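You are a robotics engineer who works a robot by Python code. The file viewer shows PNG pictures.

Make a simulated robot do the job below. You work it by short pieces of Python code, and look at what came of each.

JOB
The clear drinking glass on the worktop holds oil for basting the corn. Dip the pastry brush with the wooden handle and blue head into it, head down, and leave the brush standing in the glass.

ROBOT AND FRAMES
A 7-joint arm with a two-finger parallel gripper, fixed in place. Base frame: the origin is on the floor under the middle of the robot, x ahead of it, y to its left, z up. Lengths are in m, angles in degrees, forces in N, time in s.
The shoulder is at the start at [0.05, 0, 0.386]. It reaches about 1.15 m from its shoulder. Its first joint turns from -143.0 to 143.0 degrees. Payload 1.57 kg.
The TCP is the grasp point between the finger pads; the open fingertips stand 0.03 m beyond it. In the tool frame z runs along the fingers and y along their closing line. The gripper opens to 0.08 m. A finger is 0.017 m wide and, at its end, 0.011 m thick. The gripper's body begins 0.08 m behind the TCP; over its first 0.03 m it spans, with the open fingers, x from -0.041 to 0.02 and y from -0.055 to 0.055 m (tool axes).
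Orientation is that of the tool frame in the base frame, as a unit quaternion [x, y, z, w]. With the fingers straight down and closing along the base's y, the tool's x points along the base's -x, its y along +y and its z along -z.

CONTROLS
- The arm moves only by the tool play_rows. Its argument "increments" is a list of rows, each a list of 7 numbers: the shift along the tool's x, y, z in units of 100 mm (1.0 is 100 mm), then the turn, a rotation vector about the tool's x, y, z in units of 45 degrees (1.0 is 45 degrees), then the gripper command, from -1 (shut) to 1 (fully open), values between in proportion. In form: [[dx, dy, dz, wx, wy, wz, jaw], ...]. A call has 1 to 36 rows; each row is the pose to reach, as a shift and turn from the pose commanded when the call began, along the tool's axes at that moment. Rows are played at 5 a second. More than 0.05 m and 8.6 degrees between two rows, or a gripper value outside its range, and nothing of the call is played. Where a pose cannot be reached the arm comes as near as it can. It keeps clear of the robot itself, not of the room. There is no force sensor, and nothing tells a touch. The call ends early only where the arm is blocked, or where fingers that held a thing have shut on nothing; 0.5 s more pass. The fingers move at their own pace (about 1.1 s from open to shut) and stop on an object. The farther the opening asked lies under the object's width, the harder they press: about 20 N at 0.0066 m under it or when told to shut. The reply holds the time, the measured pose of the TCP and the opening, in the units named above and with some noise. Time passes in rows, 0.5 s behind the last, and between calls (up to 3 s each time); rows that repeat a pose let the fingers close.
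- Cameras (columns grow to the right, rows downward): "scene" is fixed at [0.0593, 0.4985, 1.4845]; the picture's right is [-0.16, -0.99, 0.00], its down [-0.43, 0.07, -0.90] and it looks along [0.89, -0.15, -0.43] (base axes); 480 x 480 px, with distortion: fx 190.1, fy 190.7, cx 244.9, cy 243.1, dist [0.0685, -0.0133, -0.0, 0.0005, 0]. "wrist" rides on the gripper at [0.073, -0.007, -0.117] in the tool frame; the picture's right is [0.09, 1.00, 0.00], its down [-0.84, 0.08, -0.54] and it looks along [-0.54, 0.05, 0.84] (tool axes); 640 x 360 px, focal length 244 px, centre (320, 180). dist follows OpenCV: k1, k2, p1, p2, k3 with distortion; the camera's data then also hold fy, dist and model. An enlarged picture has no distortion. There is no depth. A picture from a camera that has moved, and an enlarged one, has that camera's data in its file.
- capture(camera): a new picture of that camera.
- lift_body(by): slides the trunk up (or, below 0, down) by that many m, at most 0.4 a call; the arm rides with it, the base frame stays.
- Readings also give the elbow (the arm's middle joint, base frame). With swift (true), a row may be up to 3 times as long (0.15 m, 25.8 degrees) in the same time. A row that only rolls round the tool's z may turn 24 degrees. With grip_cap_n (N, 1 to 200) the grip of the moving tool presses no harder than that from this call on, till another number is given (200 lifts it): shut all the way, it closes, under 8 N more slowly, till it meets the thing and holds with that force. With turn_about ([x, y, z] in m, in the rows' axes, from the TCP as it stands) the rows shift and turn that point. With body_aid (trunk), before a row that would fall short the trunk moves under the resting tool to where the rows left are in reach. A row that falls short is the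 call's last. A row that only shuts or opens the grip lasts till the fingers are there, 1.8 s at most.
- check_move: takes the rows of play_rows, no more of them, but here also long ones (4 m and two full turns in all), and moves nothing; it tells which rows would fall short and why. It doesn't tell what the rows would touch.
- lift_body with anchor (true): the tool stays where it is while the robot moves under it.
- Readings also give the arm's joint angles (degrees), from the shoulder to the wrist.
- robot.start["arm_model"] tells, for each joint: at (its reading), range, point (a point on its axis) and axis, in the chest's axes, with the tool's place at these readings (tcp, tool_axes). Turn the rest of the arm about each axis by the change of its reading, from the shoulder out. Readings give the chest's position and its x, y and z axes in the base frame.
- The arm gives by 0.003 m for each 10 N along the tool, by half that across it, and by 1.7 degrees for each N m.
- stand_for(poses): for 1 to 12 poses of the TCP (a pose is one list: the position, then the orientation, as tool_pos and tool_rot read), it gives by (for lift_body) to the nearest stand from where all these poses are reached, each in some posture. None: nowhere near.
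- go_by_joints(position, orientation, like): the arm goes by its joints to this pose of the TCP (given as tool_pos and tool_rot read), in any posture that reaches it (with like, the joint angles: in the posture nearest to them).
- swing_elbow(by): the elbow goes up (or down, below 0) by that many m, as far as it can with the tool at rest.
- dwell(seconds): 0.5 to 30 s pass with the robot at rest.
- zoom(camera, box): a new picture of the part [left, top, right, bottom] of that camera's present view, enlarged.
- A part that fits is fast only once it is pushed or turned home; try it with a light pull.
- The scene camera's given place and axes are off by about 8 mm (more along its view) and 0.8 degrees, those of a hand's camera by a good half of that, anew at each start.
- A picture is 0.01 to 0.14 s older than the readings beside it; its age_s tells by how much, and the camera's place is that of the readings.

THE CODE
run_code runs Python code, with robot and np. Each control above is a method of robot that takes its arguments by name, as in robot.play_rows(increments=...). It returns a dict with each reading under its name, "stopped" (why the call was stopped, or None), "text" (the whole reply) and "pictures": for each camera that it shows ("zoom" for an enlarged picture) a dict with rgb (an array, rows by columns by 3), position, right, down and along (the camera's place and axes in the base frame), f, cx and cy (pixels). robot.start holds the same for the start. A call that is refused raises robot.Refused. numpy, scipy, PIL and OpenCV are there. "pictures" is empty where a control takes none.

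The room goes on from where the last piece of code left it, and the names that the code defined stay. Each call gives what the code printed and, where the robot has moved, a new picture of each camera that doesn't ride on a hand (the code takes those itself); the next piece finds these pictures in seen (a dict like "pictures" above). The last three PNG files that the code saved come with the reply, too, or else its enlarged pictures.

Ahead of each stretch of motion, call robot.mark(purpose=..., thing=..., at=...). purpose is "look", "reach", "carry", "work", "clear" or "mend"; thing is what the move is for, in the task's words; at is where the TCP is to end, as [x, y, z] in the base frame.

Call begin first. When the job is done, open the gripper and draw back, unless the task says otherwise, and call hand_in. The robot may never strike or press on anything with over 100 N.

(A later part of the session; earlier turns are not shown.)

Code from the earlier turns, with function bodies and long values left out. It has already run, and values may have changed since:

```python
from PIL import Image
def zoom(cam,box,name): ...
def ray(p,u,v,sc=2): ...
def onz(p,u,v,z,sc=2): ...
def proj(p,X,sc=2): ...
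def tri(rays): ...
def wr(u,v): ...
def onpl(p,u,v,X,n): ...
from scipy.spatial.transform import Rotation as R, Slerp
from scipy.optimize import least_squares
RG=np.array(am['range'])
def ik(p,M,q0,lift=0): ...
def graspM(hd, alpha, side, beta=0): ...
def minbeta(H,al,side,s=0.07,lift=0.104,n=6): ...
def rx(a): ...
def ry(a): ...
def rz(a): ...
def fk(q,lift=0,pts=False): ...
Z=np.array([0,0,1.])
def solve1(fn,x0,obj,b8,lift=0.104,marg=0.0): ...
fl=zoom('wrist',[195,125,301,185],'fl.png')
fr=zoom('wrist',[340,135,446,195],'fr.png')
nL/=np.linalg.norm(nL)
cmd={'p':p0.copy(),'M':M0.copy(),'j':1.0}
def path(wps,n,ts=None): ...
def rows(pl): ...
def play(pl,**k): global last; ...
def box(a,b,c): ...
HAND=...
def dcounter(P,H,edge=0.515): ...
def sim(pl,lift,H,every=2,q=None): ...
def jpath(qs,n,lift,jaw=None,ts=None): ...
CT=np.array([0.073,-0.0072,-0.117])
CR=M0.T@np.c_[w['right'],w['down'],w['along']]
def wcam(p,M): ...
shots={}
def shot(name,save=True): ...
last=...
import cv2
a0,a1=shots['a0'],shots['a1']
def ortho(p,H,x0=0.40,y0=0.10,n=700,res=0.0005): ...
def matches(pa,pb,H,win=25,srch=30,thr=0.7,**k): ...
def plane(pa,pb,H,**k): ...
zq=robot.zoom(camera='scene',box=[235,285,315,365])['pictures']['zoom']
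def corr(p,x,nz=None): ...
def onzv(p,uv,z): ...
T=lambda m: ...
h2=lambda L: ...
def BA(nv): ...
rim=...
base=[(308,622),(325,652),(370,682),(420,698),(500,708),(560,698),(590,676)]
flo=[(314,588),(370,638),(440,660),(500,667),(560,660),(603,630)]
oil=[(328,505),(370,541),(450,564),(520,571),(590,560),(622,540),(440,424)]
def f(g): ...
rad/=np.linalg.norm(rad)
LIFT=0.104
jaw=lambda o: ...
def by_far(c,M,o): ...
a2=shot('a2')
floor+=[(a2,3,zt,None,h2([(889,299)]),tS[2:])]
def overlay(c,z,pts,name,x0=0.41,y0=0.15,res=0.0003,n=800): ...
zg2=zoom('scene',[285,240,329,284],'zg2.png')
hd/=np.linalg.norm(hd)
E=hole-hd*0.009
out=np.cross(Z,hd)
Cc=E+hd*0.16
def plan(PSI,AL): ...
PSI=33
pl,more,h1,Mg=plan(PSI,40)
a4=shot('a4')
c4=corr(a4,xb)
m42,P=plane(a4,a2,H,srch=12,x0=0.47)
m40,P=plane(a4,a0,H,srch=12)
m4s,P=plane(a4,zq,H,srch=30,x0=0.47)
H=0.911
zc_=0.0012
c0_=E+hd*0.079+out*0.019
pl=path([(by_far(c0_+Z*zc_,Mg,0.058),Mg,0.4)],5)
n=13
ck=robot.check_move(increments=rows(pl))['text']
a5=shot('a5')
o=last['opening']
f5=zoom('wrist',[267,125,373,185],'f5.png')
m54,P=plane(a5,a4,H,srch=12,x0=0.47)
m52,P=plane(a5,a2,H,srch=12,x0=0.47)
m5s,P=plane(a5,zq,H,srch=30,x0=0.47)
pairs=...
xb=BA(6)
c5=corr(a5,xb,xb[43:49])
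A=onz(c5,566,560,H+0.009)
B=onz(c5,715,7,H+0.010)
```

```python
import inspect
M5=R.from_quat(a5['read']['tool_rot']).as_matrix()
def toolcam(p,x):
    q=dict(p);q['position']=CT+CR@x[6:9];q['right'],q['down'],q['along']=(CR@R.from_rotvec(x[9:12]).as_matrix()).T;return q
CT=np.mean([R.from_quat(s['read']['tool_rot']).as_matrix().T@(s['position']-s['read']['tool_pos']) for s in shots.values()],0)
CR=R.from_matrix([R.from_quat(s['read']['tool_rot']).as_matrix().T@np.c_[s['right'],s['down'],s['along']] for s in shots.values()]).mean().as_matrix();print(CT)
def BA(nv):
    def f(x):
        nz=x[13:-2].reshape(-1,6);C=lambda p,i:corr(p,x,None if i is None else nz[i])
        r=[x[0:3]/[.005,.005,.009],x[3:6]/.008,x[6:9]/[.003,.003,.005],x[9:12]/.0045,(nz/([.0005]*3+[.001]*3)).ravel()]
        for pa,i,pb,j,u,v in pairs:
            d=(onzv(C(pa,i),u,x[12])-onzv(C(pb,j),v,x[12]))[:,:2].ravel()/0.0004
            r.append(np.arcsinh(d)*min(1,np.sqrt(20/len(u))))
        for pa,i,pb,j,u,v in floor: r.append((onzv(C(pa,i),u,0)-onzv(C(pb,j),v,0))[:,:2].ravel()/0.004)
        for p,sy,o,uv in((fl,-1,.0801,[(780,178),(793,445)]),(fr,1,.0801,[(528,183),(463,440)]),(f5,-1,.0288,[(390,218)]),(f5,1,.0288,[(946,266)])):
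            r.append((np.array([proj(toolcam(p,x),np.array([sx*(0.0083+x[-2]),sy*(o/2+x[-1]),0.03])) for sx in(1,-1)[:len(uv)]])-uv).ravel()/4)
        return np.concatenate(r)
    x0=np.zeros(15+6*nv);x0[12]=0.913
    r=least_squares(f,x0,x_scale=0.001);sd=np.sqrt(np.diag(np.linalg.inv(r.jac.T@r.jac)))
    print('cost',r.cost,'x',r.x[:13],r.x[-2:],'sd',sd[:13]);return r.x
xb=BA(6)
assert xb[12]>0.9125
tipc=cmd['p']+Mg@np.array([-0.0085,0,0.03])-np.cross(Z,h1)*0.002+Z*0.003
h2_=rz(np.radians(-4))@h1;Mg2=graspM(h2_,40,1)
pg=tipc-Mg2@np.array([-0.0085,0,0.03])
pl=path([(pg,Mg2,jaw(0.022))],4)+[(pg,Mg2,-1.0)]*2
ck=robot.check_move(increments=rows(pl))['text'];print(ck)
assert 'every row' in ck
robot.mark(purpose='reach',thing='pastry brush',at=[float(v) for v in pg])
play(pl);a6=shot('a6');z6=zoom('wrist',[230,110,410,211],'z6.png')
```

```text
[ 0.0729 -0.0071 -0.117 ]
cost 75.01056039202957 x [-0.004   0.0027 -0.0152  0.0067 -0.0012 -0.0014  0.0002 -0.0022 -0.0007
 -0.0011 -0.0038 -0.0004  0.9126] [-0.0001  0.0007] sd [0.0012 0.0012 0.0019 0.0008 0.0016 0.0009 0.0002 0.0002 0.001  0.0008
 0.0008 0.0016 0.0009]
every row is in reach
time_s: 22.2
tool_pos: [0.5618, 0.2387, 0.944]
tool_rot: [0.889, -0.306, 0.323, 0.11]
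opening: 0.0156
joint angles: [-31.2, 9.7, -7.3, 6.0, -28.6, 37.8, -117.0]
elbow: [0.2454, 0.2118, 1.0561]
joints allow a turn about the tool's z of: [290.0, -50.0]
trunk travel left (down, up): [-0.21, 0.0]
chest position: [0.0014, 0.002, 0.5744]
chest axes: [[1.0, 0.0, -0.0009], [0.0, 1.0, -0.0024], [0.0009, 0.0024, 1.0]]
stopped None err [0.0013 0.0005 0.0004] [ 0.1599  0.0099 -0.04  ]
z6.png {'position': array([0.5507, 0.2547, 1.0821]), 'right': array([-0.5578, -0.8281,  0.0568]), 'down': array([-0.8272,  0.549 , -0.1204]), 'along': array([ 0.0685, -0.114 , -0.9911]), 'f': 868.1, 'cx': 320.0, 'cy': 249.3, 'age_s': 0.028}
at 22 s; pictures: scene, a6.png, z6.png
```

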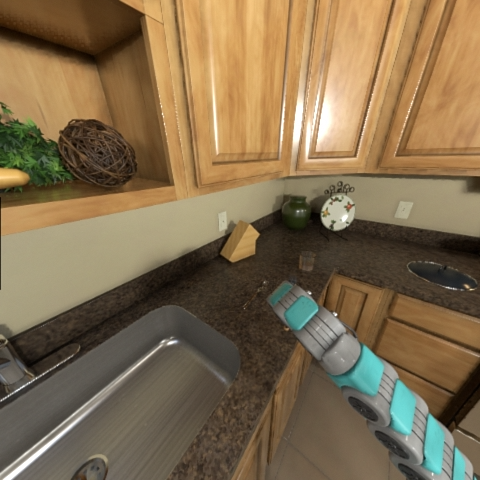

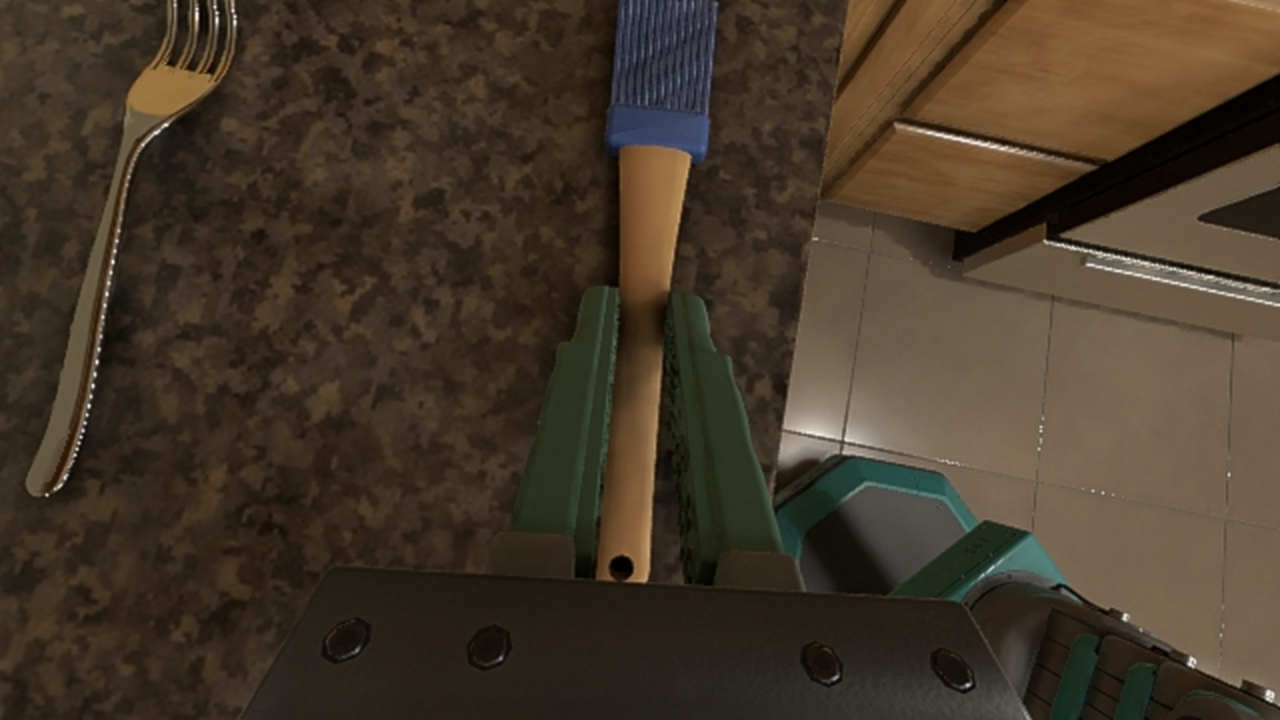

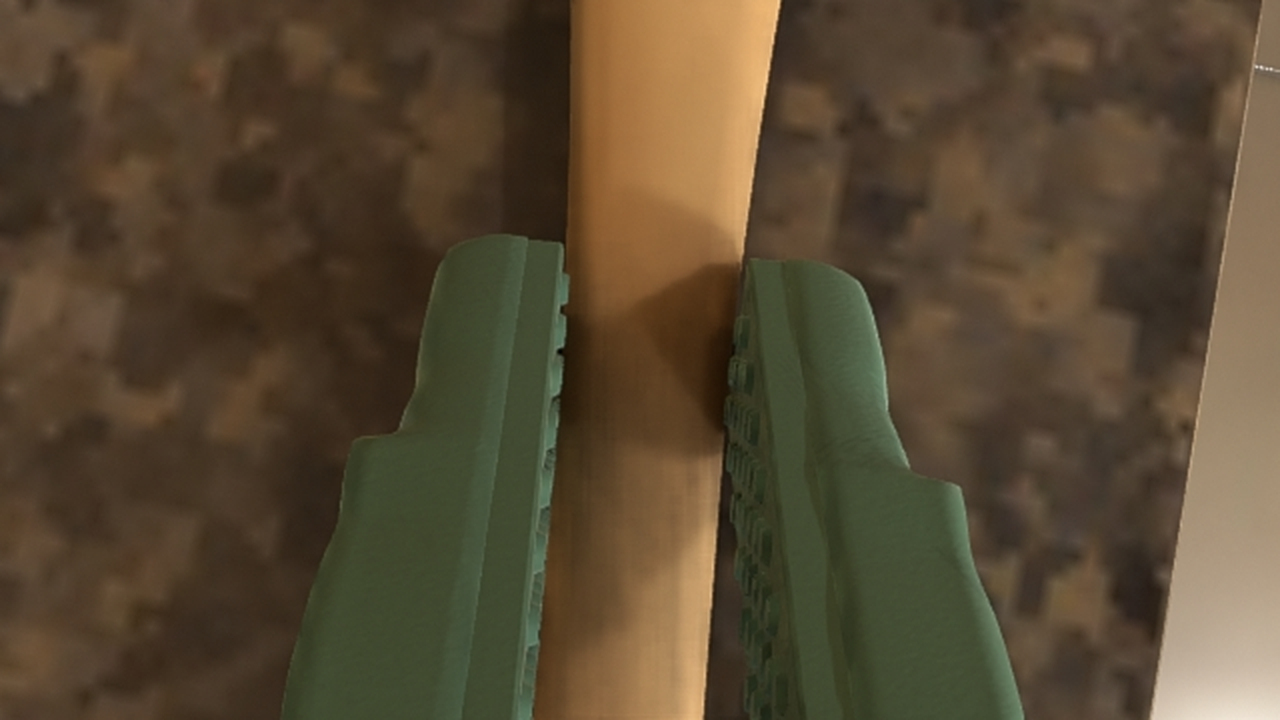

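```python
H=0.913
cg=corr(zg2,xb)
def fitglass(cg,rim,base,flo,oil):
    def f(g):
        rr=lambda pts,z,r:np.linalg.norm(onzv(cg,h2(pts),z)[:,:2]-g[:2],axis=1)-r
        rad_=lambda z:g[4]+(g[3]-g[4])*z/g[2]-0.002
        return np.r_[rr(rim,H+g[2],g[3]),rr(base,H+0.001,g[4]),rr(flo,H+g[5],rad_(g[5])),rr(oil,H+g[6],rad_(g[6]))]*1000
    return least_squares(f,[0.86,0.03,0.08,0.038,0.035,0.01,0.035]).x
gl=fitglass(cg,rim,base,flo,oil);print(gl);G=np.array([gl[0],gl[1],H])
c5=corr(a5,xb,xb[43:49]);c6=corr(a6,xb);c4=corr(a4,xb,xb[37:43])
Lh=np.linalg.norm(onz(c5,566,560,H+0.009)-onz(c5,715,7,H+0.010));print('hole-tip',Lh)
A=onz(c6,621,567,H+0.009);B=onz(c6,666,0,H+0.010);d=(B-A);d[2]=0;d/=np.linalg.norm(d)
p6=np.array(last['tool_pos']);M6=R.from_quat(last['tool_rot']).as_matrix()
tipT=M6.T@(np.r_[(A+d*Lh)[:2],H+0.0055]-p6);endT=M6.T@(np.r_[(A-d*0.009)[:2],H+0.0045]-p6)
bT=(tipT-endT)/np.linalg.norm(tipT-endT);print(tipT,endT,bT)
def brushpts():
    y=np.array([0,1.,0]);y=y-bT*(y@bT);n=np.cross(bT,y)
    return np.array([tipT-bT*s+y*a*wd+n*b*th for s,wd,th in[(0,.0195,.005),(.02,.019,.005),(.04,.019,.006),(.054,.019,.006),(.06,.013,.005),(.07,.012,.005),(.08,.011,.005),(.09,.010,.005),(.1,.009,.005),(.15,.009,.005),(.205,.009,.005)] for a in(1,-1) for b in(1,-1)])
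BP=brushpts()
def relpose(off,zt_,lam,yaw=0):
    r=rz(np.radians(yaw))@rad;M=graspM(r,90-(np.degrees(np.arcsin(bT[2]))-lam),-1)
    return G+r*off+Z*zt_-M@tipT,M
def dglass(P):
    r=np.linalg.norm(P[:,:2]-G[:2],axis=1)-gl[3];z=P[:,2]-H-gl[2]
    return np.where((r>0)&(z>0),np.hypot(r,z),np.maximum(r,z))
qn=np.array(last['joint angles'],float)
for yaw in(0,-10,-20):
    p,M=relpose(0.005,0.108,27,yaw);print(yaw,p,M[:,0],ik(p,M,np.array([-12,14,-3,-1,-10,26,-10.]),LIFT))
```

```text
[0.8678 0.0343 0.0913 0.04   0.0363 0.0117 0.0389]
hole-tip 0.1967750962849505
[0.0866 0.0013 0.1057] [-0.0719 -0.0002 -0.0255] [0.7703 0.0074 0.6376]
0 [0.7887 0.0298 1.1286] [-0.2182 -0.0088 -0.9759] (array([-11.346 ,   9.6821,   3.9692,   5.7721,  -8.5209,  16.6405,
        -0.1714]), np.float64(3.689929799161569e-05), np.float64(2.4862672491850543e-05))
-10 [0.7892 0.0436 1.1286] [-0.2164  0.0292 -0.9759] (array([ -5.5507,  10.4709,  -2.0699,   4.9073, -17.5946,  18.0551,
        17.5067]), np.float64(8.122258809070031e-05), np.float64(6.816774123381283e-05))
-20 [0.792  0.0571 1.1286] [-0.2081  0.0663 -0.9759] (array([-11.8675,  17.9518,  -2.8429,  -6.8702, -32.6228,  27.3798,
        17.2527]), np.float64(0.00010164080812767636), np.float64(7.423443083525099e-05))
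at 22 s; pictures: none, as the robot has not moved
```

```python
pE,ME=relpose(0.005,0.108,26,0)
qE=ik(pE,ME,np.array([-5,12,0,2,0,20,0.]),LIFT)[0];print(qE)
M1=graspM(rz(np.radians(6))@h2_,45,1,3);p1=cmd['p']+np.array([0.012,0.0,0.045])
pl1=path([(p1,M1,-1.0)],8);pl1=[(p,M,-1.0) for p,M,j in pl1]
q1=sim(pl1,LIFT,H)
def report(pl,every=2):
    for i,(p,M,j) in enumerate(pl):
        if i%every==0 or i==len(pl)-1:
            B=p+BP@M.T;Hh=p+HAND@M.T;com=p+M@(tipT-bT*0.08)
            print(i,'tip',(p+M@tipT).round(3),'brush-top',round(B[:,2].min()-H,3),'brush-glass',dglass(B).min().round(3),'hand-top',dcounter(Hh,H,0.5).min().round(3),'hand-glass',dglass(Hh).min().round(3),'com in',round(com@nL-0.506,3))
report(pl1)
def carry(pa,Ma,n=32):
    qa=ik(pa,Ma,q1,LIFT)[0];outp=[]
    for k in range(1,n+1):
        u=k/n;s=0.5-0.5*np.cos(np.pi*u)
        w_=np.array([s**1.6]+[s]*4+[1-(1-s)**1.8,s]);w_[2]=s**1.6
        p,M=fk(qa+(qE-qa)*w_,LIFT);outp.append((p,M,-1.0))
    return outp
pl2=carry(p1,M1);report(pl2)
print(max(np.degrees(R.from_matrix(a[1].T@b[1]).magnitude()) for a,b in zip(pl2,pl2[1:])))
print(robot.check_move(increments=rows(pl1[1::2]+pl2))['text'])
```

```text
[-3.7007 10.3901  0.6074  4.6888 -1.2109 17.8914 -0.116 ]
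0 [0.561 0.238 0.945] [ -31.   10.   -7.    6.  -29.   38. -117.] 0.0 0.0 hand 0.004 arm 0.091
2 [0.564 0.238 0.958] [ -31.   10.   -7.    6.  -29.   37. -119.] 0.0 0.0 hand 0.016 arm 0.101
4 [0.569 0.238 0.975] [ -31.    9.   -7.    6.  -30.   37. -121.] 0.0 0.0 hand 0.032 arm 0.114
6 [0.572 0.238 0.987] [ -30.    9.   -7.    5.  -30.   36. -122.] 0.0 0.0 hand 0.044 arm 0.124
7 [0.572 0.238 0.989] [ -30.    9.   -7.    5.  -30.   36. -122.] 0.0 0.0 hand 0.046 arm 0.125
0 tip [0.666 0.155 0.921] brush-top 0.0 brush-glass 0.193 hand-top 0.004 hand-glass 0.303 com in 0.067
2 tip [0.673 0.158 0.936] brush-top 0.011 brush-glass 0.19 hand-top 0.016 hand-glass 0.3 com in 0.071
4 tip [0.681 0.162 0.958] brush-top 0.026 brush-glass 0.187 hand-top 0.032 hand-glass 0.295 com in 0.077
6 tip [0.687 0.165 0.973] brush-top 0.036 brush-glass 0.183 hand-top 0.044 hand-glass 0.292 com in 0.081
7 tip [0.688 0.166 0.975] brush-top 0.038 brush-glass 0.182 hand-top 0.046 hand-glass 0.292 com in 0.082
0 tip [0.688 0.167 0.976] brush-top 0.038 brush-glass 0.182 hand-top 0.046 hand-glass 0.292 com in 0.083
2 tip [0.694 0.174 0.98 ] brush-top 0.04 brush-glass 0.181 hand-top 0.046 hand-glass 0.291 com in 0.093
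4 tip [0.704 0.185 0.987] brush-top 0.045 brush-glass 0.18 hand-top 0.048 hand-glass 0.288 com in 0.11
6 tip [0.718 0.197 0.996] brush-top 0.054 brush-glass 0.178 hand-top 0.05 hand-glass 0.284 com in 0.131
8 tip [0.734 0.208 1.005] brush-top 0.069 brush-glass 0.175 hand-top 0.055 hand-glass 0.28 com in 0.155
10 tip [0.752 0.214 1.013] brush-top 0.083 brush-glass 0.17 hand-top 0.064 hand-glass 0.276 com in 0.177
12 tip [0.772 0.213 1.019] brush-top 0.088 brush-glass 0.161 hand-top 0.078 hand-glass 0.268 com in 0.194
14 tip [0.791 0.205 1.022] brush-top 0.09 brush-glass 0.148 hand-top 0.096 hand-glass 0.251 com in 0.205
16 tip [0.811 0.19  1.023] brush-top 0.092 brush-glass 0.123 hand-top 0.114 hand-glass 0.227 com in 0.208
18 tip [0.828 0.168 1.023] brush-top 0.094 brush-glass 0.093 hand-top 0.133 hand-glass 0.194 com in 0.203
20 tip [0.844 0.142 1.023] brush-top 0.096 brush-glass 0.062 hand-top 0.146 hand-glass 0.162 com in 0.191
22 tip [0.855 0.114 1.022] brush-top 0.098 brush-glass 0.034 hand-top 0.14 hand-glass 0.139 com in 0.174
24 tip [0.864 0.087 1.022] brush-top 0.101 brush-glass 0.022 hand-top 0.137 hand-glass 0.121 com in 0.155
26 tip [0.869 0.063 1.022] brush-top 0.103 brush-glass 0.014 hand-top 0.137 hand-glass 0.113 com in 0.136
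28 tip [0.872 0.045 1.021] brush-top 0.105 brush-glass 0.014 hand-top 0.138 hand-glass 0.112 com in 0.122
30 tip [0.873 0.036 1.021] brush-top 0.106 brush-glass 0.015 hand-top 0.138 hand-glass 0.111 com in 0.114
31 tip [0.873 0.035 1.021] brush-top 0.106 brush-glass 0.014 hand-top 0.139 hand-glass 0.111 com in 0.113
8.164653926365771
every row is in reach
at 22 s; pictures: scene
```

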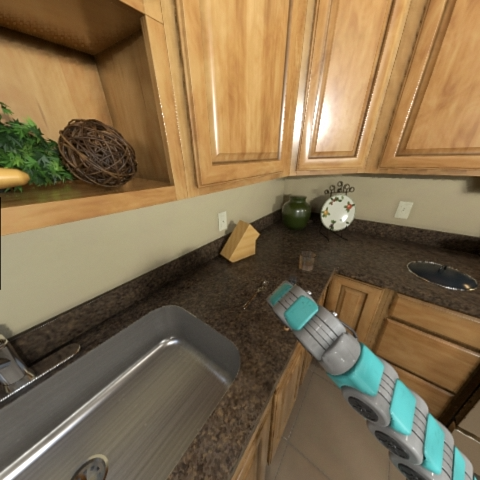

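```python
pE,ME=relpose(0.004,0.114,26,0)
qE=ik(pE,ME,np.array([-5,12,0,2,0,20,0.]),LIFT)[0];print(qE)
robot.mark(purpose='carry',thing='pastry brush',at=[float(v) for v in pE])
play(pl1);a7=shot('a7')
```

```text
[-3.7478 10.7965  0.6184  3.7708 -1.1921 18.7087 -0.1705]
time_s: 24.3
tool_pos: [0.5738, 0.2379, 0.9883]
tool_rot: [0.885, -0.266, 0.373, 0.081]
opening: 0.0156
joint angles: [-30.0, 9.3, -7.5, 5.1, -29.6, 36.5, -122.6]
elbow: [0.2363, 0.2014, 1.0655]
joints allow a turn about the tool's z of: [290.0, -50.0]
trunk travel left (down, up): [-0.21, 0.0]
chest position: [0.0016, 0.002, 0.5743]
chest axes: [[1.0, 0.0, -0.0012], [0.0, 1.0, -0.0025], [0.0012, 0.0025, 1.0]]
stopped None err [ 0.0013 -0.0003 -0.0003] [ 0.2409  0.0878 -0.2413]
at 24 s; pictures: scene, a7.png
```

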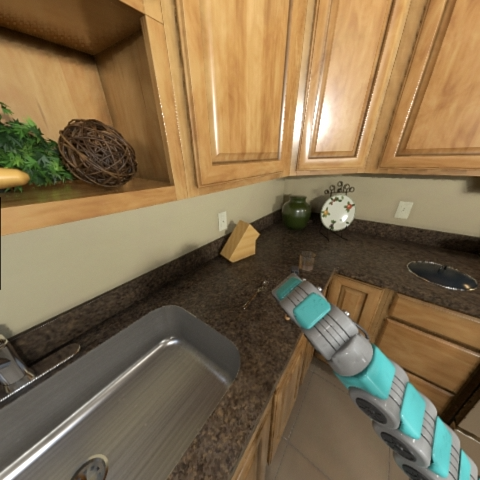

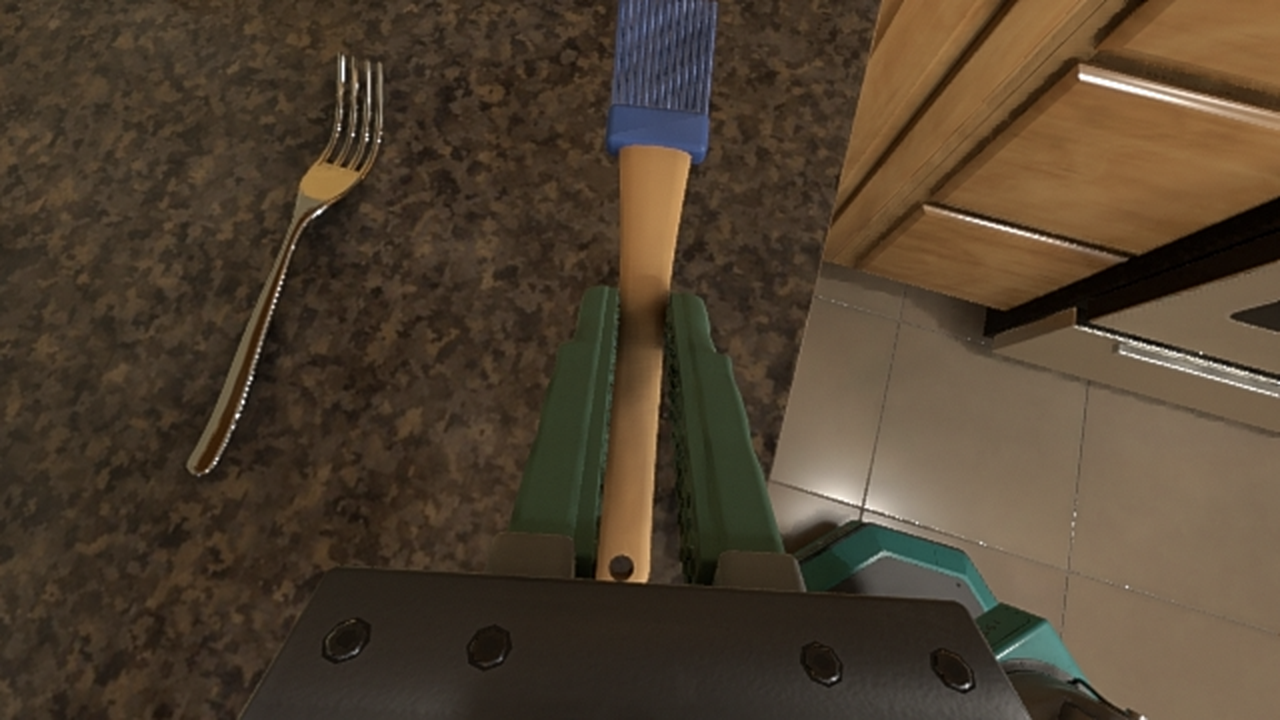

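```python
q1=np.array(last['joint angles'],float)
pl2=carry(cmd['p'],cmd['M'],33)
ck=robot.check_move(increments=rows(pl2))['text'];print(ck)
assert 'every row' in ck
robot.mark(purpose='carry',thing='pastry brush',at=[float(v) for v in pE])
play(pl2);a8=shot('a8')
def gview(name,box=[275,210,345,280]):
    p=robot.zoom(camera='scene',box=box)['pictures']['zoom'];c=corr(p,xb)
    I=np.array(Image.fromarray(p['rgb']).resize((960,960),Image.LANCZOS))
    pt=np.array(last['tool_pos']);Mt=R.from_quat(last['tool_rot']).as_matrix()
    for u in proj(c,pt+BP[[0,1,2,3,12,13,14,15,40,41,42,43]]@Mt.T): cv2.circle(I,(int(u[0]),int(u[1])),2,(255,0,0),-1)
    for a in np.arange(0,6.28,0.5236):
        u=proj(c,G+[gl[3]*np.cos(a),gl[3]*np.sin(a),gl[2]]);cv2.circle(I,(int(u[0]),int(u[1])),2,(0,255,0),-1)
    Image.fromarray(I).save(name);return c
g8=gview('g8.png')
```

```text
every row is in reach
time_s: 31.2
tool_pos: [0.789, 0.0293, 1.1362]
tool_rot: [-0.013, 0.786, 0.01, 0.618]
opening: 0.0156
joint angles: [-33.8, 13.4, 12.8, -3.1, -19.3, 22.9, -8.9]
elbow: [0.3709, 0.0445, 1.0274]
joints allow a turn about the tool's z of: [180.0, -170.0]
trunk travel left (down, up): [-0.21, 0.0]
chest position: [0.0013, 0.0001, 0.575]
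chest axes: [[1.0, 0.0, -0.0022], [0.0, 1.0, -0.0014], [0.0022, 0.0014, 1.0]]
stopped None err [-0.0006 -0.0005  0.0001] [-0.0212  0.0332 -0.4402]
at 31 s; pictures: scene, a8.png, g8.png
```

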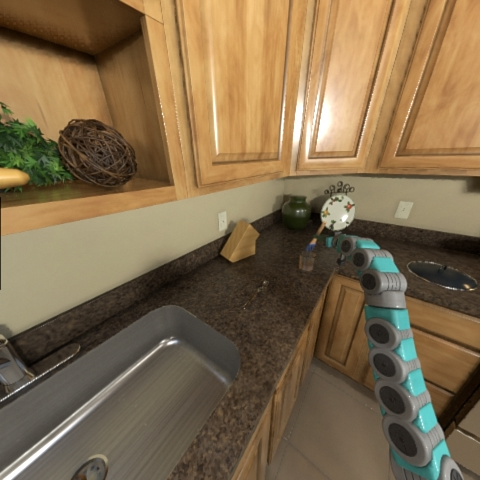

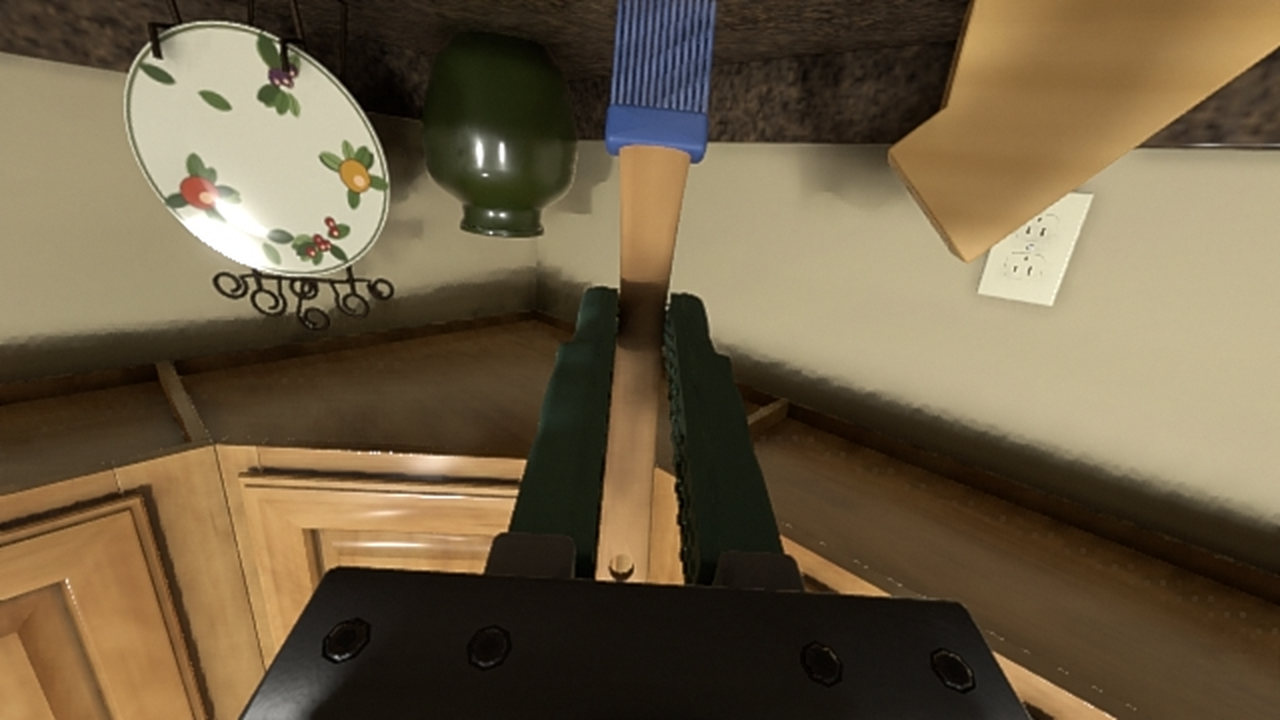

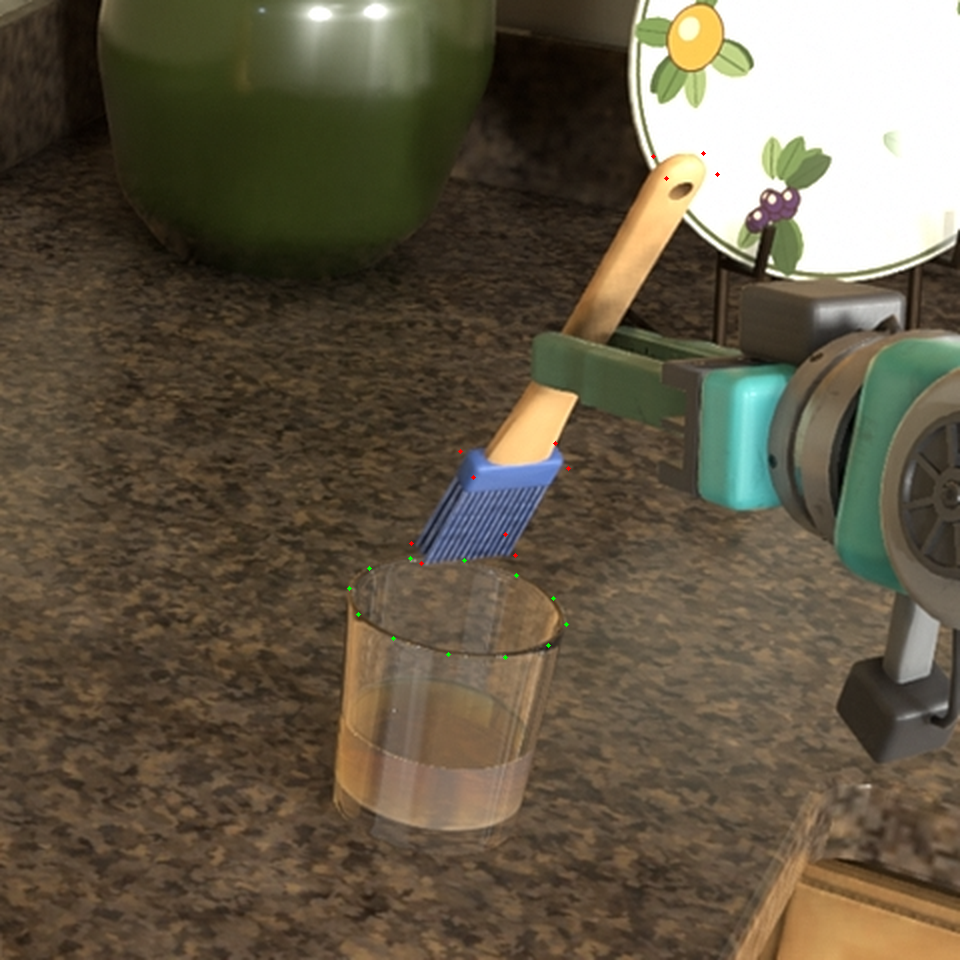

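```python
ss=np.linspace(0,0.12,121);yv=np.array([0,1.,0]);yv-=bT*(yv@bT);nv_=np.cross(bT,yv)
wd=np.interp(ss,[0,.054,.055,.07,.09,.12],[.019,.019,.014,.012,.0095,.0085]);th=np.interp(ss,[0,.04,.041,.054,.055,.12],[.0045,.0045,.0055,.0055,.004,.004])
BD=np.concatenate([tipT-np.outer(ss,bT)+np.outer(a*wd,yv)+np.outer(b*th,nv_) for a in(1,-1) for b in(1,-1)])
def inside(p,M):
    B=p+BD@M.T-G;m=B[:,2]<gl[2]
    if not m.any(): return None
    B=B[m];c=np.interp(B[:,2],[0,gl[2]],[gl[4]-0.0027,gl[3]-0.0027])-np.linalg.norm(B[:,:2],axis=1);s=B@rad
    return dict(near=round(c[s<0].min(),4) if (s<0).any() else None,far=round(c[s>=0].min(),4) if (s>=0).any() else None,floor=round(B[:,2].min()-gl[5],4))
wp=[(0.009,0.08,25),(0.013,0.05,24),(0.008,0.019,25)]
pl3=path([(*relpose(*a),-1.0) for a in wp],14)
for p,M,j in pl3: print((p+M@tipT-G).round(3),inside(p,M),dcounter(p+HAND@M.T,H,0.5).min().round(3),dglass(p+HAND@M.T).min().round(3))
for a in((0.006,0.0135,26),(0.005,0.0135,26),(0.007,0.0135,26.5)): print(a,inside(*relpose(*a)))
print(robot.check_move(increments=rows(pl3))['text'])
q=sim(pl3,LIFT,H,4)
```

```text
[0.004 0.    0.113] None 0.143 0.116
[0.005 0.    0.109] None 0.14 0.112
[0.005 0.    0.103] None 0.135 0.107
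[0.007 0.    0.096] None 0.128 0.099
[0.008 0.    0.086] {'near': None, 'far': np.float64(0.0147), 'floor': np.float64(0.0726)} 0.12 0.09
[0.01  0.    0.076] {'near': np.float64(0.018), 'far': np.float64(0.0133), 'floor': np.float64(0.0622)} 0.111 0.08
[0.012 0.    0.065] {'near': np.float64(0.0174), 'far': np.float64(0.0116), 'floor': np.float64(0.0513)} 0.101 0.069
[0.013 0.001 0.054] {'near': np.float64(0.0157), 'far': np.float64(0.0104), 'floor': np.float64(0.0405)} 0.092 0.058
[0.013 0.001 0.044] {'near': np.float64(0.0133), 'far': np.float64(0.01), 'floor': np.float64(0.0306)} 0.082 0.049
[0.012 0.    0.036] {'near': np.float64(0.0122), 'far': np.float64(0.0104), 'floor': np.float64(0.022)} 0.072 0.04
[0.01  0.    0.029] {'near': np.float64(0.0109), 'far': np.float64(0.011), 'floor': np.float64(0.0149)} 0.064 0.033
[0.009 0.    0.023] {'near': np.float64(0.0084), 'far': np.float64(0.0115), 'floor': np.float64(0.0097)} 0.058 0.027
[0.008 0.    0.02 ] {'near': np.float64(0.0061), 'far': np.float64(0.0118), 'floor': np.float64(0.0064)} 0.054 0.024
[0.008 0.    0.019] {'near': np.float64(0.0054), 'far': np.float64(0.0119), 'floor': np.float64(0.0053)} 0.053 0.023
(0.006, 0.0135, 26) {'near': np.float64(-0.0003), 'far': np.float64(0.0127), 'floor': np.float64(-0.0003)}
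(0.005, 0.0135, 26) {'near': np.float64(-0.0013), 'far': np.float64(0.0132), 'floor': np.float64(-0.0003)}
(0.007, 0.0135, 26.5) {'near': np.float64(0.0), 'far': np.float64(0.0122), 'floor': np.float64(-0.0003)}
every row is in reach
0 [0.79  0.03  1.135] [-34.  13.  13.  -3. -19.  23.  -9.] 0.0 0.0 hand 0.144 arm 0.189
4 [0.795 0.03  1.109] [-43.  15.  17.  -6. -20.  24. -14.] 0.0 0.0 hand 0.12 arm 0.155
8 [0.802 0.03  1.069] [-49.  18.  21.  -9. -16.  26. -18.] 0.0 0.0 hand 0.082 arm 0.119
12 [0.796 0.03  1.044] [-56.  20.  26. -12. -11.  27. -21.] 0.0 0.0 hand 0.055 arm 0.1
13 [0.796 0.03  1.042] [-56.  20.  26. -12. -10.  27. -21.] 0.0 0.0 hand 0.053 arm 0.099
at 31 s; pictures: scene
```

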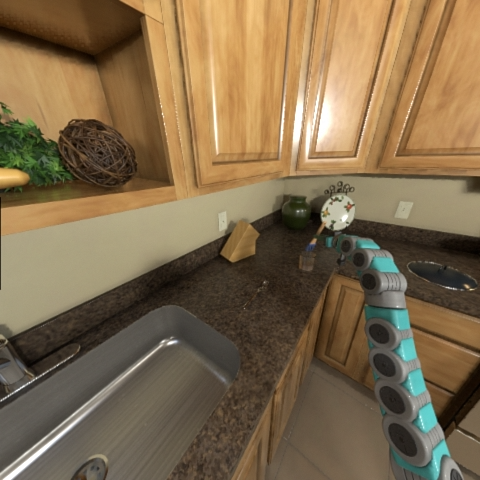

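```python
robot.mark(purpose='carry',thing='pastry brush',at=[float(v) for v in relpose(0.007,0.014,26)[0]])
play(pl3);a9=shot('a9');g9=gview('g9.png',[280,222,340,282])
z9=robot.zoom(camera='wrist',box=[215,0,445,130])['pictures']['zoom'];c9=corr(z9,xb)
def wview(c,name):
    I=np.array(Image.fromarray(c['rgb']).resize((1280,720),Image.LANCZOS))
    for a in np.arange(0,6.28,0.5236):
        for r_,z_,col in((gl[3],gl[2],(0,255,0)),(gl[4]-0.002,gl[5],(255,0,0)),(gl[4]-0.0005,gl[6],(255,255,0))):
            u=proj(c,G+[r_*np.cos(a),r_*np.sin(a),z_]);cv2.circle(I,(int(u[0]),int(u[1])),2,col,-1)
    Image.fromarray(I[::-1,::-1]).save(name)
wview(c9,'z9.png')
```

```text
time_s: 34.4
tool_pos: [0.7961, 0.0297, 1.0408]
tool_rot: [-0.014, 0.791, 0.01, 0.612]
opening: 0.0156
joint angles: [-58.3, 18.9, 26.9, -11.9, -13.1, 26.2, -21.5]
elbow: [0.4024, 0.0936, 0.9339]
joints allow a turn about the tool's z of: [190.0, -160.0]
trunk travel left (down, up): [-0.21, 0.0]
chest position: [0.0014, 0.0003, 0.5751]
chest axes: [[1.0, 0.0, -0.0022], [0.0, 1.0, -0.0018], [0.0022, 0.0018, 1.0]]
stopped None err [ 0.0006 -0.0004 -0.0017] [-0.0727 -0.0733 -0.3499]
at 34 s; pictures: scene, a9.png, g9.png, z9.png
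```

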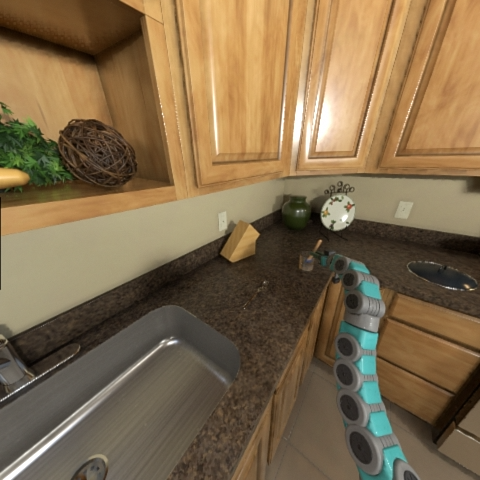

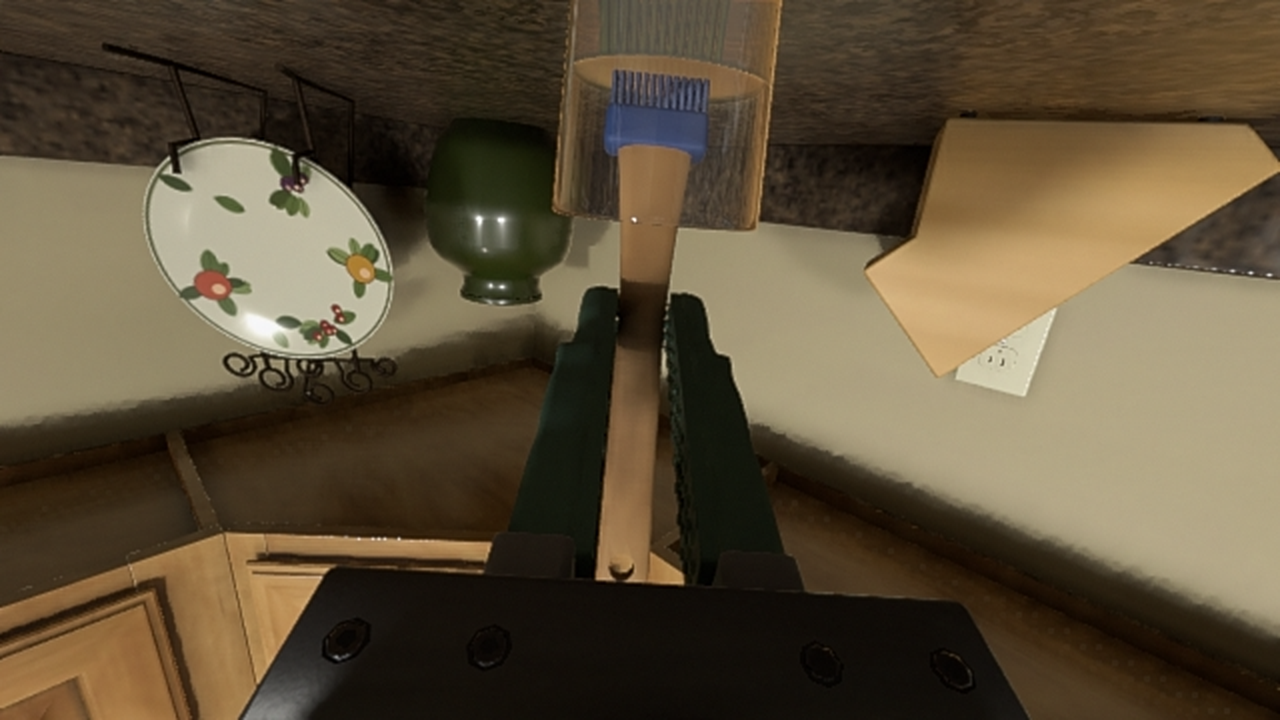

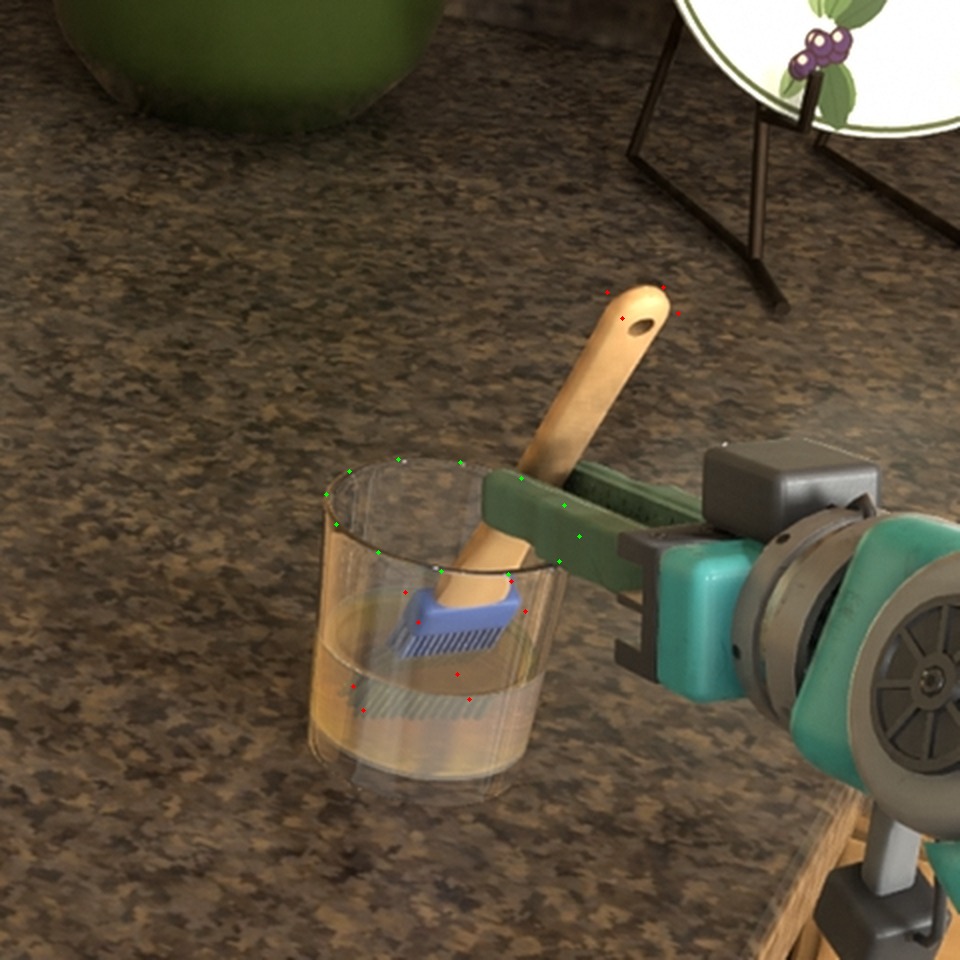

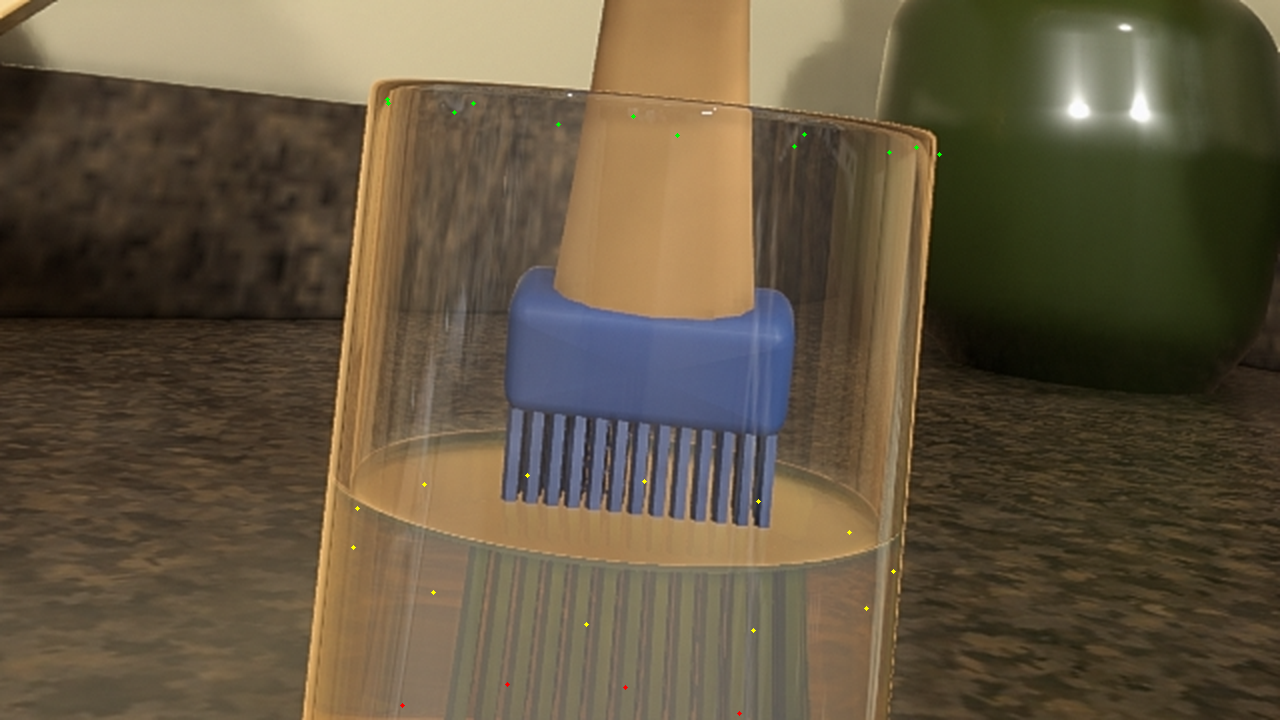

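```python
def r9(u,v): return ray(c9,1279-u,719-v)
pt=np.array(last['tool_pos']);Mt=R.from_quat(last['tool_rot']).as_matrix()
nsign=np.sign(nv_@np.array([1,0,-1.]))
print('hole pred',proj(g9,pt+Mt@(endT+bT*0.009+nv_*nsign*0.0045)),'seen (641,327)')
(o,dL),(o,dR)=r9(372,84),r9(936,138)
aL,aR=np.arctan2(dL[1],dL[0]),np.arctan2(dR[1],dR[0]);am_=(aL+aR)/2;half=(aL-aR)/2
el=(np.arcsin(r9(378,79)[1][2])+np.arcsin(r9(930,129)[1][2]))/2
dc=np.array([np.cos(am_)*np.cos(el),np.sin(am_)*np.cos(el),np.sin(el)])
top=G+Z*gl[2];ds=top-g9['position'];L=np.linalg.norm(ds)
X,e=tri([(o,dc),(g9['position'],ds/L)]);print('rim centre',X,e,'was',top)
r_=gl[3]*np.linalg.norm(X-g9['position'])/L;print('by size',o+dc*r_/np.sin(half),'radius by tri',np.linalg.norm(X-o)*np.sin(half))
print(inside(pt,Mt))
Gold=G.copy();G=X-Z*gl[2];print(inside(pt,Mt))
```

```text
hole pred [638.6677 333.1422] seen (641,327)
rim centre [0.8648 0.0355 1.0066] [0.0007808336756467725, 0.0007808336756467694] was [0.8678 0.0343 1.0043]
by size [0.8659 0.035  1.0072] radius by tri 0.039676284308529736
{'near': np.float64(0.005), 'far': np.float64(0.0107), 'floor': np.float64(0.0037)}
{'near': np.float64(0.0062), 'far': np.float64(0.0078), 'floor': np.float64(0.0014)}
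at 34 s; pictures: none, as the robot has not moved
```

```python
tipW=cmd['p']+cmd['M']@tipT
Mf=relpose(0,0,28)[1];pf=tipW-Z*0.0022-Mf@tipT
print(inside(pf+(pt-cmd['p']),Mf),dcounter(pf+HAND@Mf.T,H,0.5).min())
pl4=path([(pf,Mf,-1.0)],5)
ck=robot.check_move(increments=rows(pl4))['text'];print(ck)
assert 'every row' in ck
robot.mark(purpose='carry',thing='pastry brush',at=[float(v) for v in pf])
play(pl4)
robot.mark(purpose='clear',thing='pastry brush',at=[float(v) for v in pf])
play([(pf,Mf,jaw(0.045))])
a10=shot('a10');g10=gview('g10.png',[280,222,340,282])
```

```text
{'near': np.float64(0.0006), 'far': np.float64(0.0084), 'floor': np.float64(-0.0011)} 0.04022123182778892
every row is in reach
time_s: 35.9
tool_pos: [0.7899, 0.0304, 1.0371]
tool_rot: [-0.014, 0.774, 0.013, 0.633]
opening: 0.0156
joint angles: [-63.2, 19.9, 30.7, -13.3, -8.1, 25.9, -23.4]
elbow: [0.3989, 0.0998, 0.9103]
joints allow a turn about the tool's z of: [200.0, -150.0]
trunk travel left (down, up): [-0.21, 0.0]
chest position: [0.0011, 0.0003, 0.5751]
chest axes: [[1.0, 0.0, -0.0018], [0.0, 1.0, -0.0018], [0.0018, 0.0018, 1.0]]
stopped None err [0.     0.0006 0.0012] [ 0.1441 -0.165  -0.1349]
time_s: 36.8
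tool_pos: [0.7896, 0.03, 1.0369]
tool_rot: [-0.015, 0.775, 0.013, 0.631]
opening: 0.0443
joint angles: [-63.2, 19.9, 30.7, -13.3, -8.0, 26.0, -23.5]
elbow: [0.3989, 0.0998, 0.9103]
joints allow a turn about the tool's z of: [200.0, -150.0]
trunk travel left (down, up): [-0.21, 0.0]
chest position: [0.0013, 0.0003, 0.575]
chest axes: [[1.0, 0.0, -0.0021], [0.0, 1.0, -0.0018], [0.0021, 0.0018, 1.0]]
stopped None err [-0.0003  0.0002  0.001 ] [ 0.0667  0.0836 -0.045 ]
at 37 s; pictures: scene, a10.png, g10.png
```

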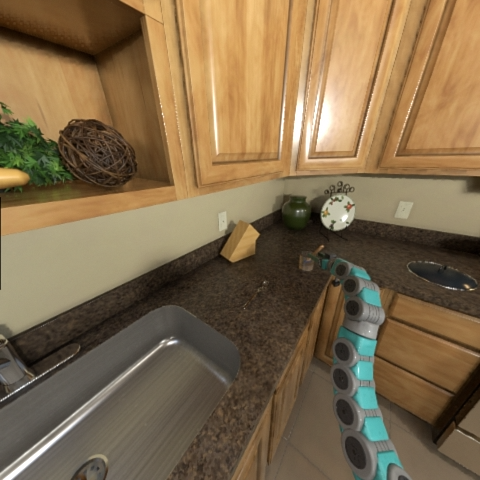

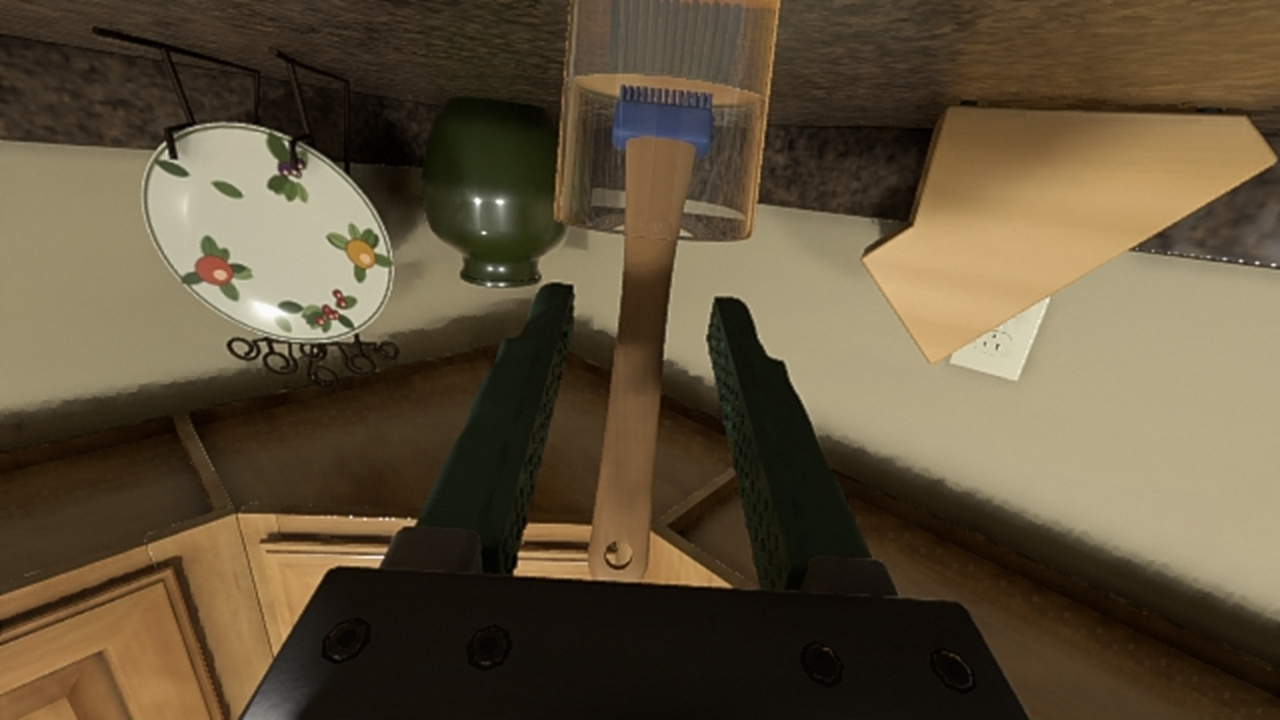

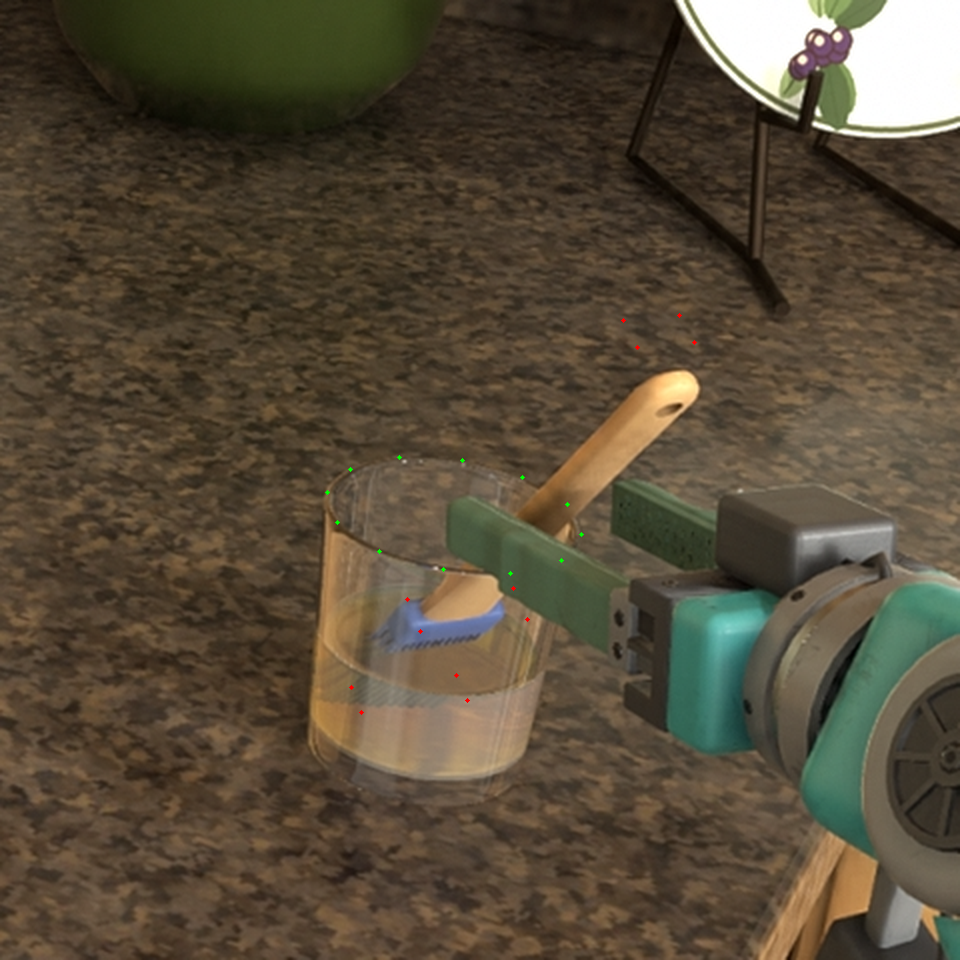

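```python
c10=corr(a10,xb)
hw,e=tri([ray(c10,618,553),ray(g10,669,409)]);print('hole',hw,e)
print('lean',np.degrees(np.arccos((hw[2]+0.003-(G[2]+gl[5]+0.002))/0.197)))
def dsim(pl):
    q=np.array(last['joint angles'],float);gain=np.array([1,3,2,4,1,3,1.])
    for name,W in(('plain',np.ones(7)),('gain',1/gain)):
        qq=q.copy()
        for p,M,j in pl:
            for it in range(4):
                def e(x):
                    a,B=fk(x,LIFT);return np.r_[p-a,R.from_matrix(M@B.T).as_rotvec()*0.2]
                e0=e(qq);J=np.array([(e0-e(qq+d*1e-3))/1e-3 for d in np.eye(7)]).T
                qq=np.clip(qq+W*(np.linalg.pinv(J*W)@e0),RG[:,0],RG[:,1])
        print(name,qq.round(0),(dcounter(fk(qq,LIFT,True)[2][:-1],H,0.5)-0.06).min().round(3))
print('now',(dcounter(fk(last['joint angles'],LIFT,True)[2][:-1],H,0.5)-0.06).min())
for back,up in((0.12,0.05),(0.12,0.09),(0.13,0.12)):
    pl5=path([(cmd['p']-rad*back+Z*up,cmd['M'],1.0)],12)
    print(back,up,robot.check_move(increments=rows(pl5))['text']);dsim(pl5)
```

```text
hole [0.7727 0.0266 1.0897] [0.0006568420412803275, 0.0006568420412804642]
lean 33.78971649327945
now 0.08609838366229589
0.12 0.05 every row is in reach
plain [-73.  20.  33. -17. -12.  34. -27.] 0.086
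gain [-86.  16.  31. -17. -31.  29. -34.] 0.121
0.12 0.09 every row is in reach
plain [-60.  19.  24. -17. -19.  34. -25.] 0.104
gain [-67.  17.  24. -17. -26.  32. -28.] 0.118
0.13 0.12 every row is in reach
plain [-54.  18.  19. -17. -23.  34. -24.] 0.12
gain [-62.  16.  20. -16. -29.  32. -26.] 0.131
at 37 s; pictures: scene
```

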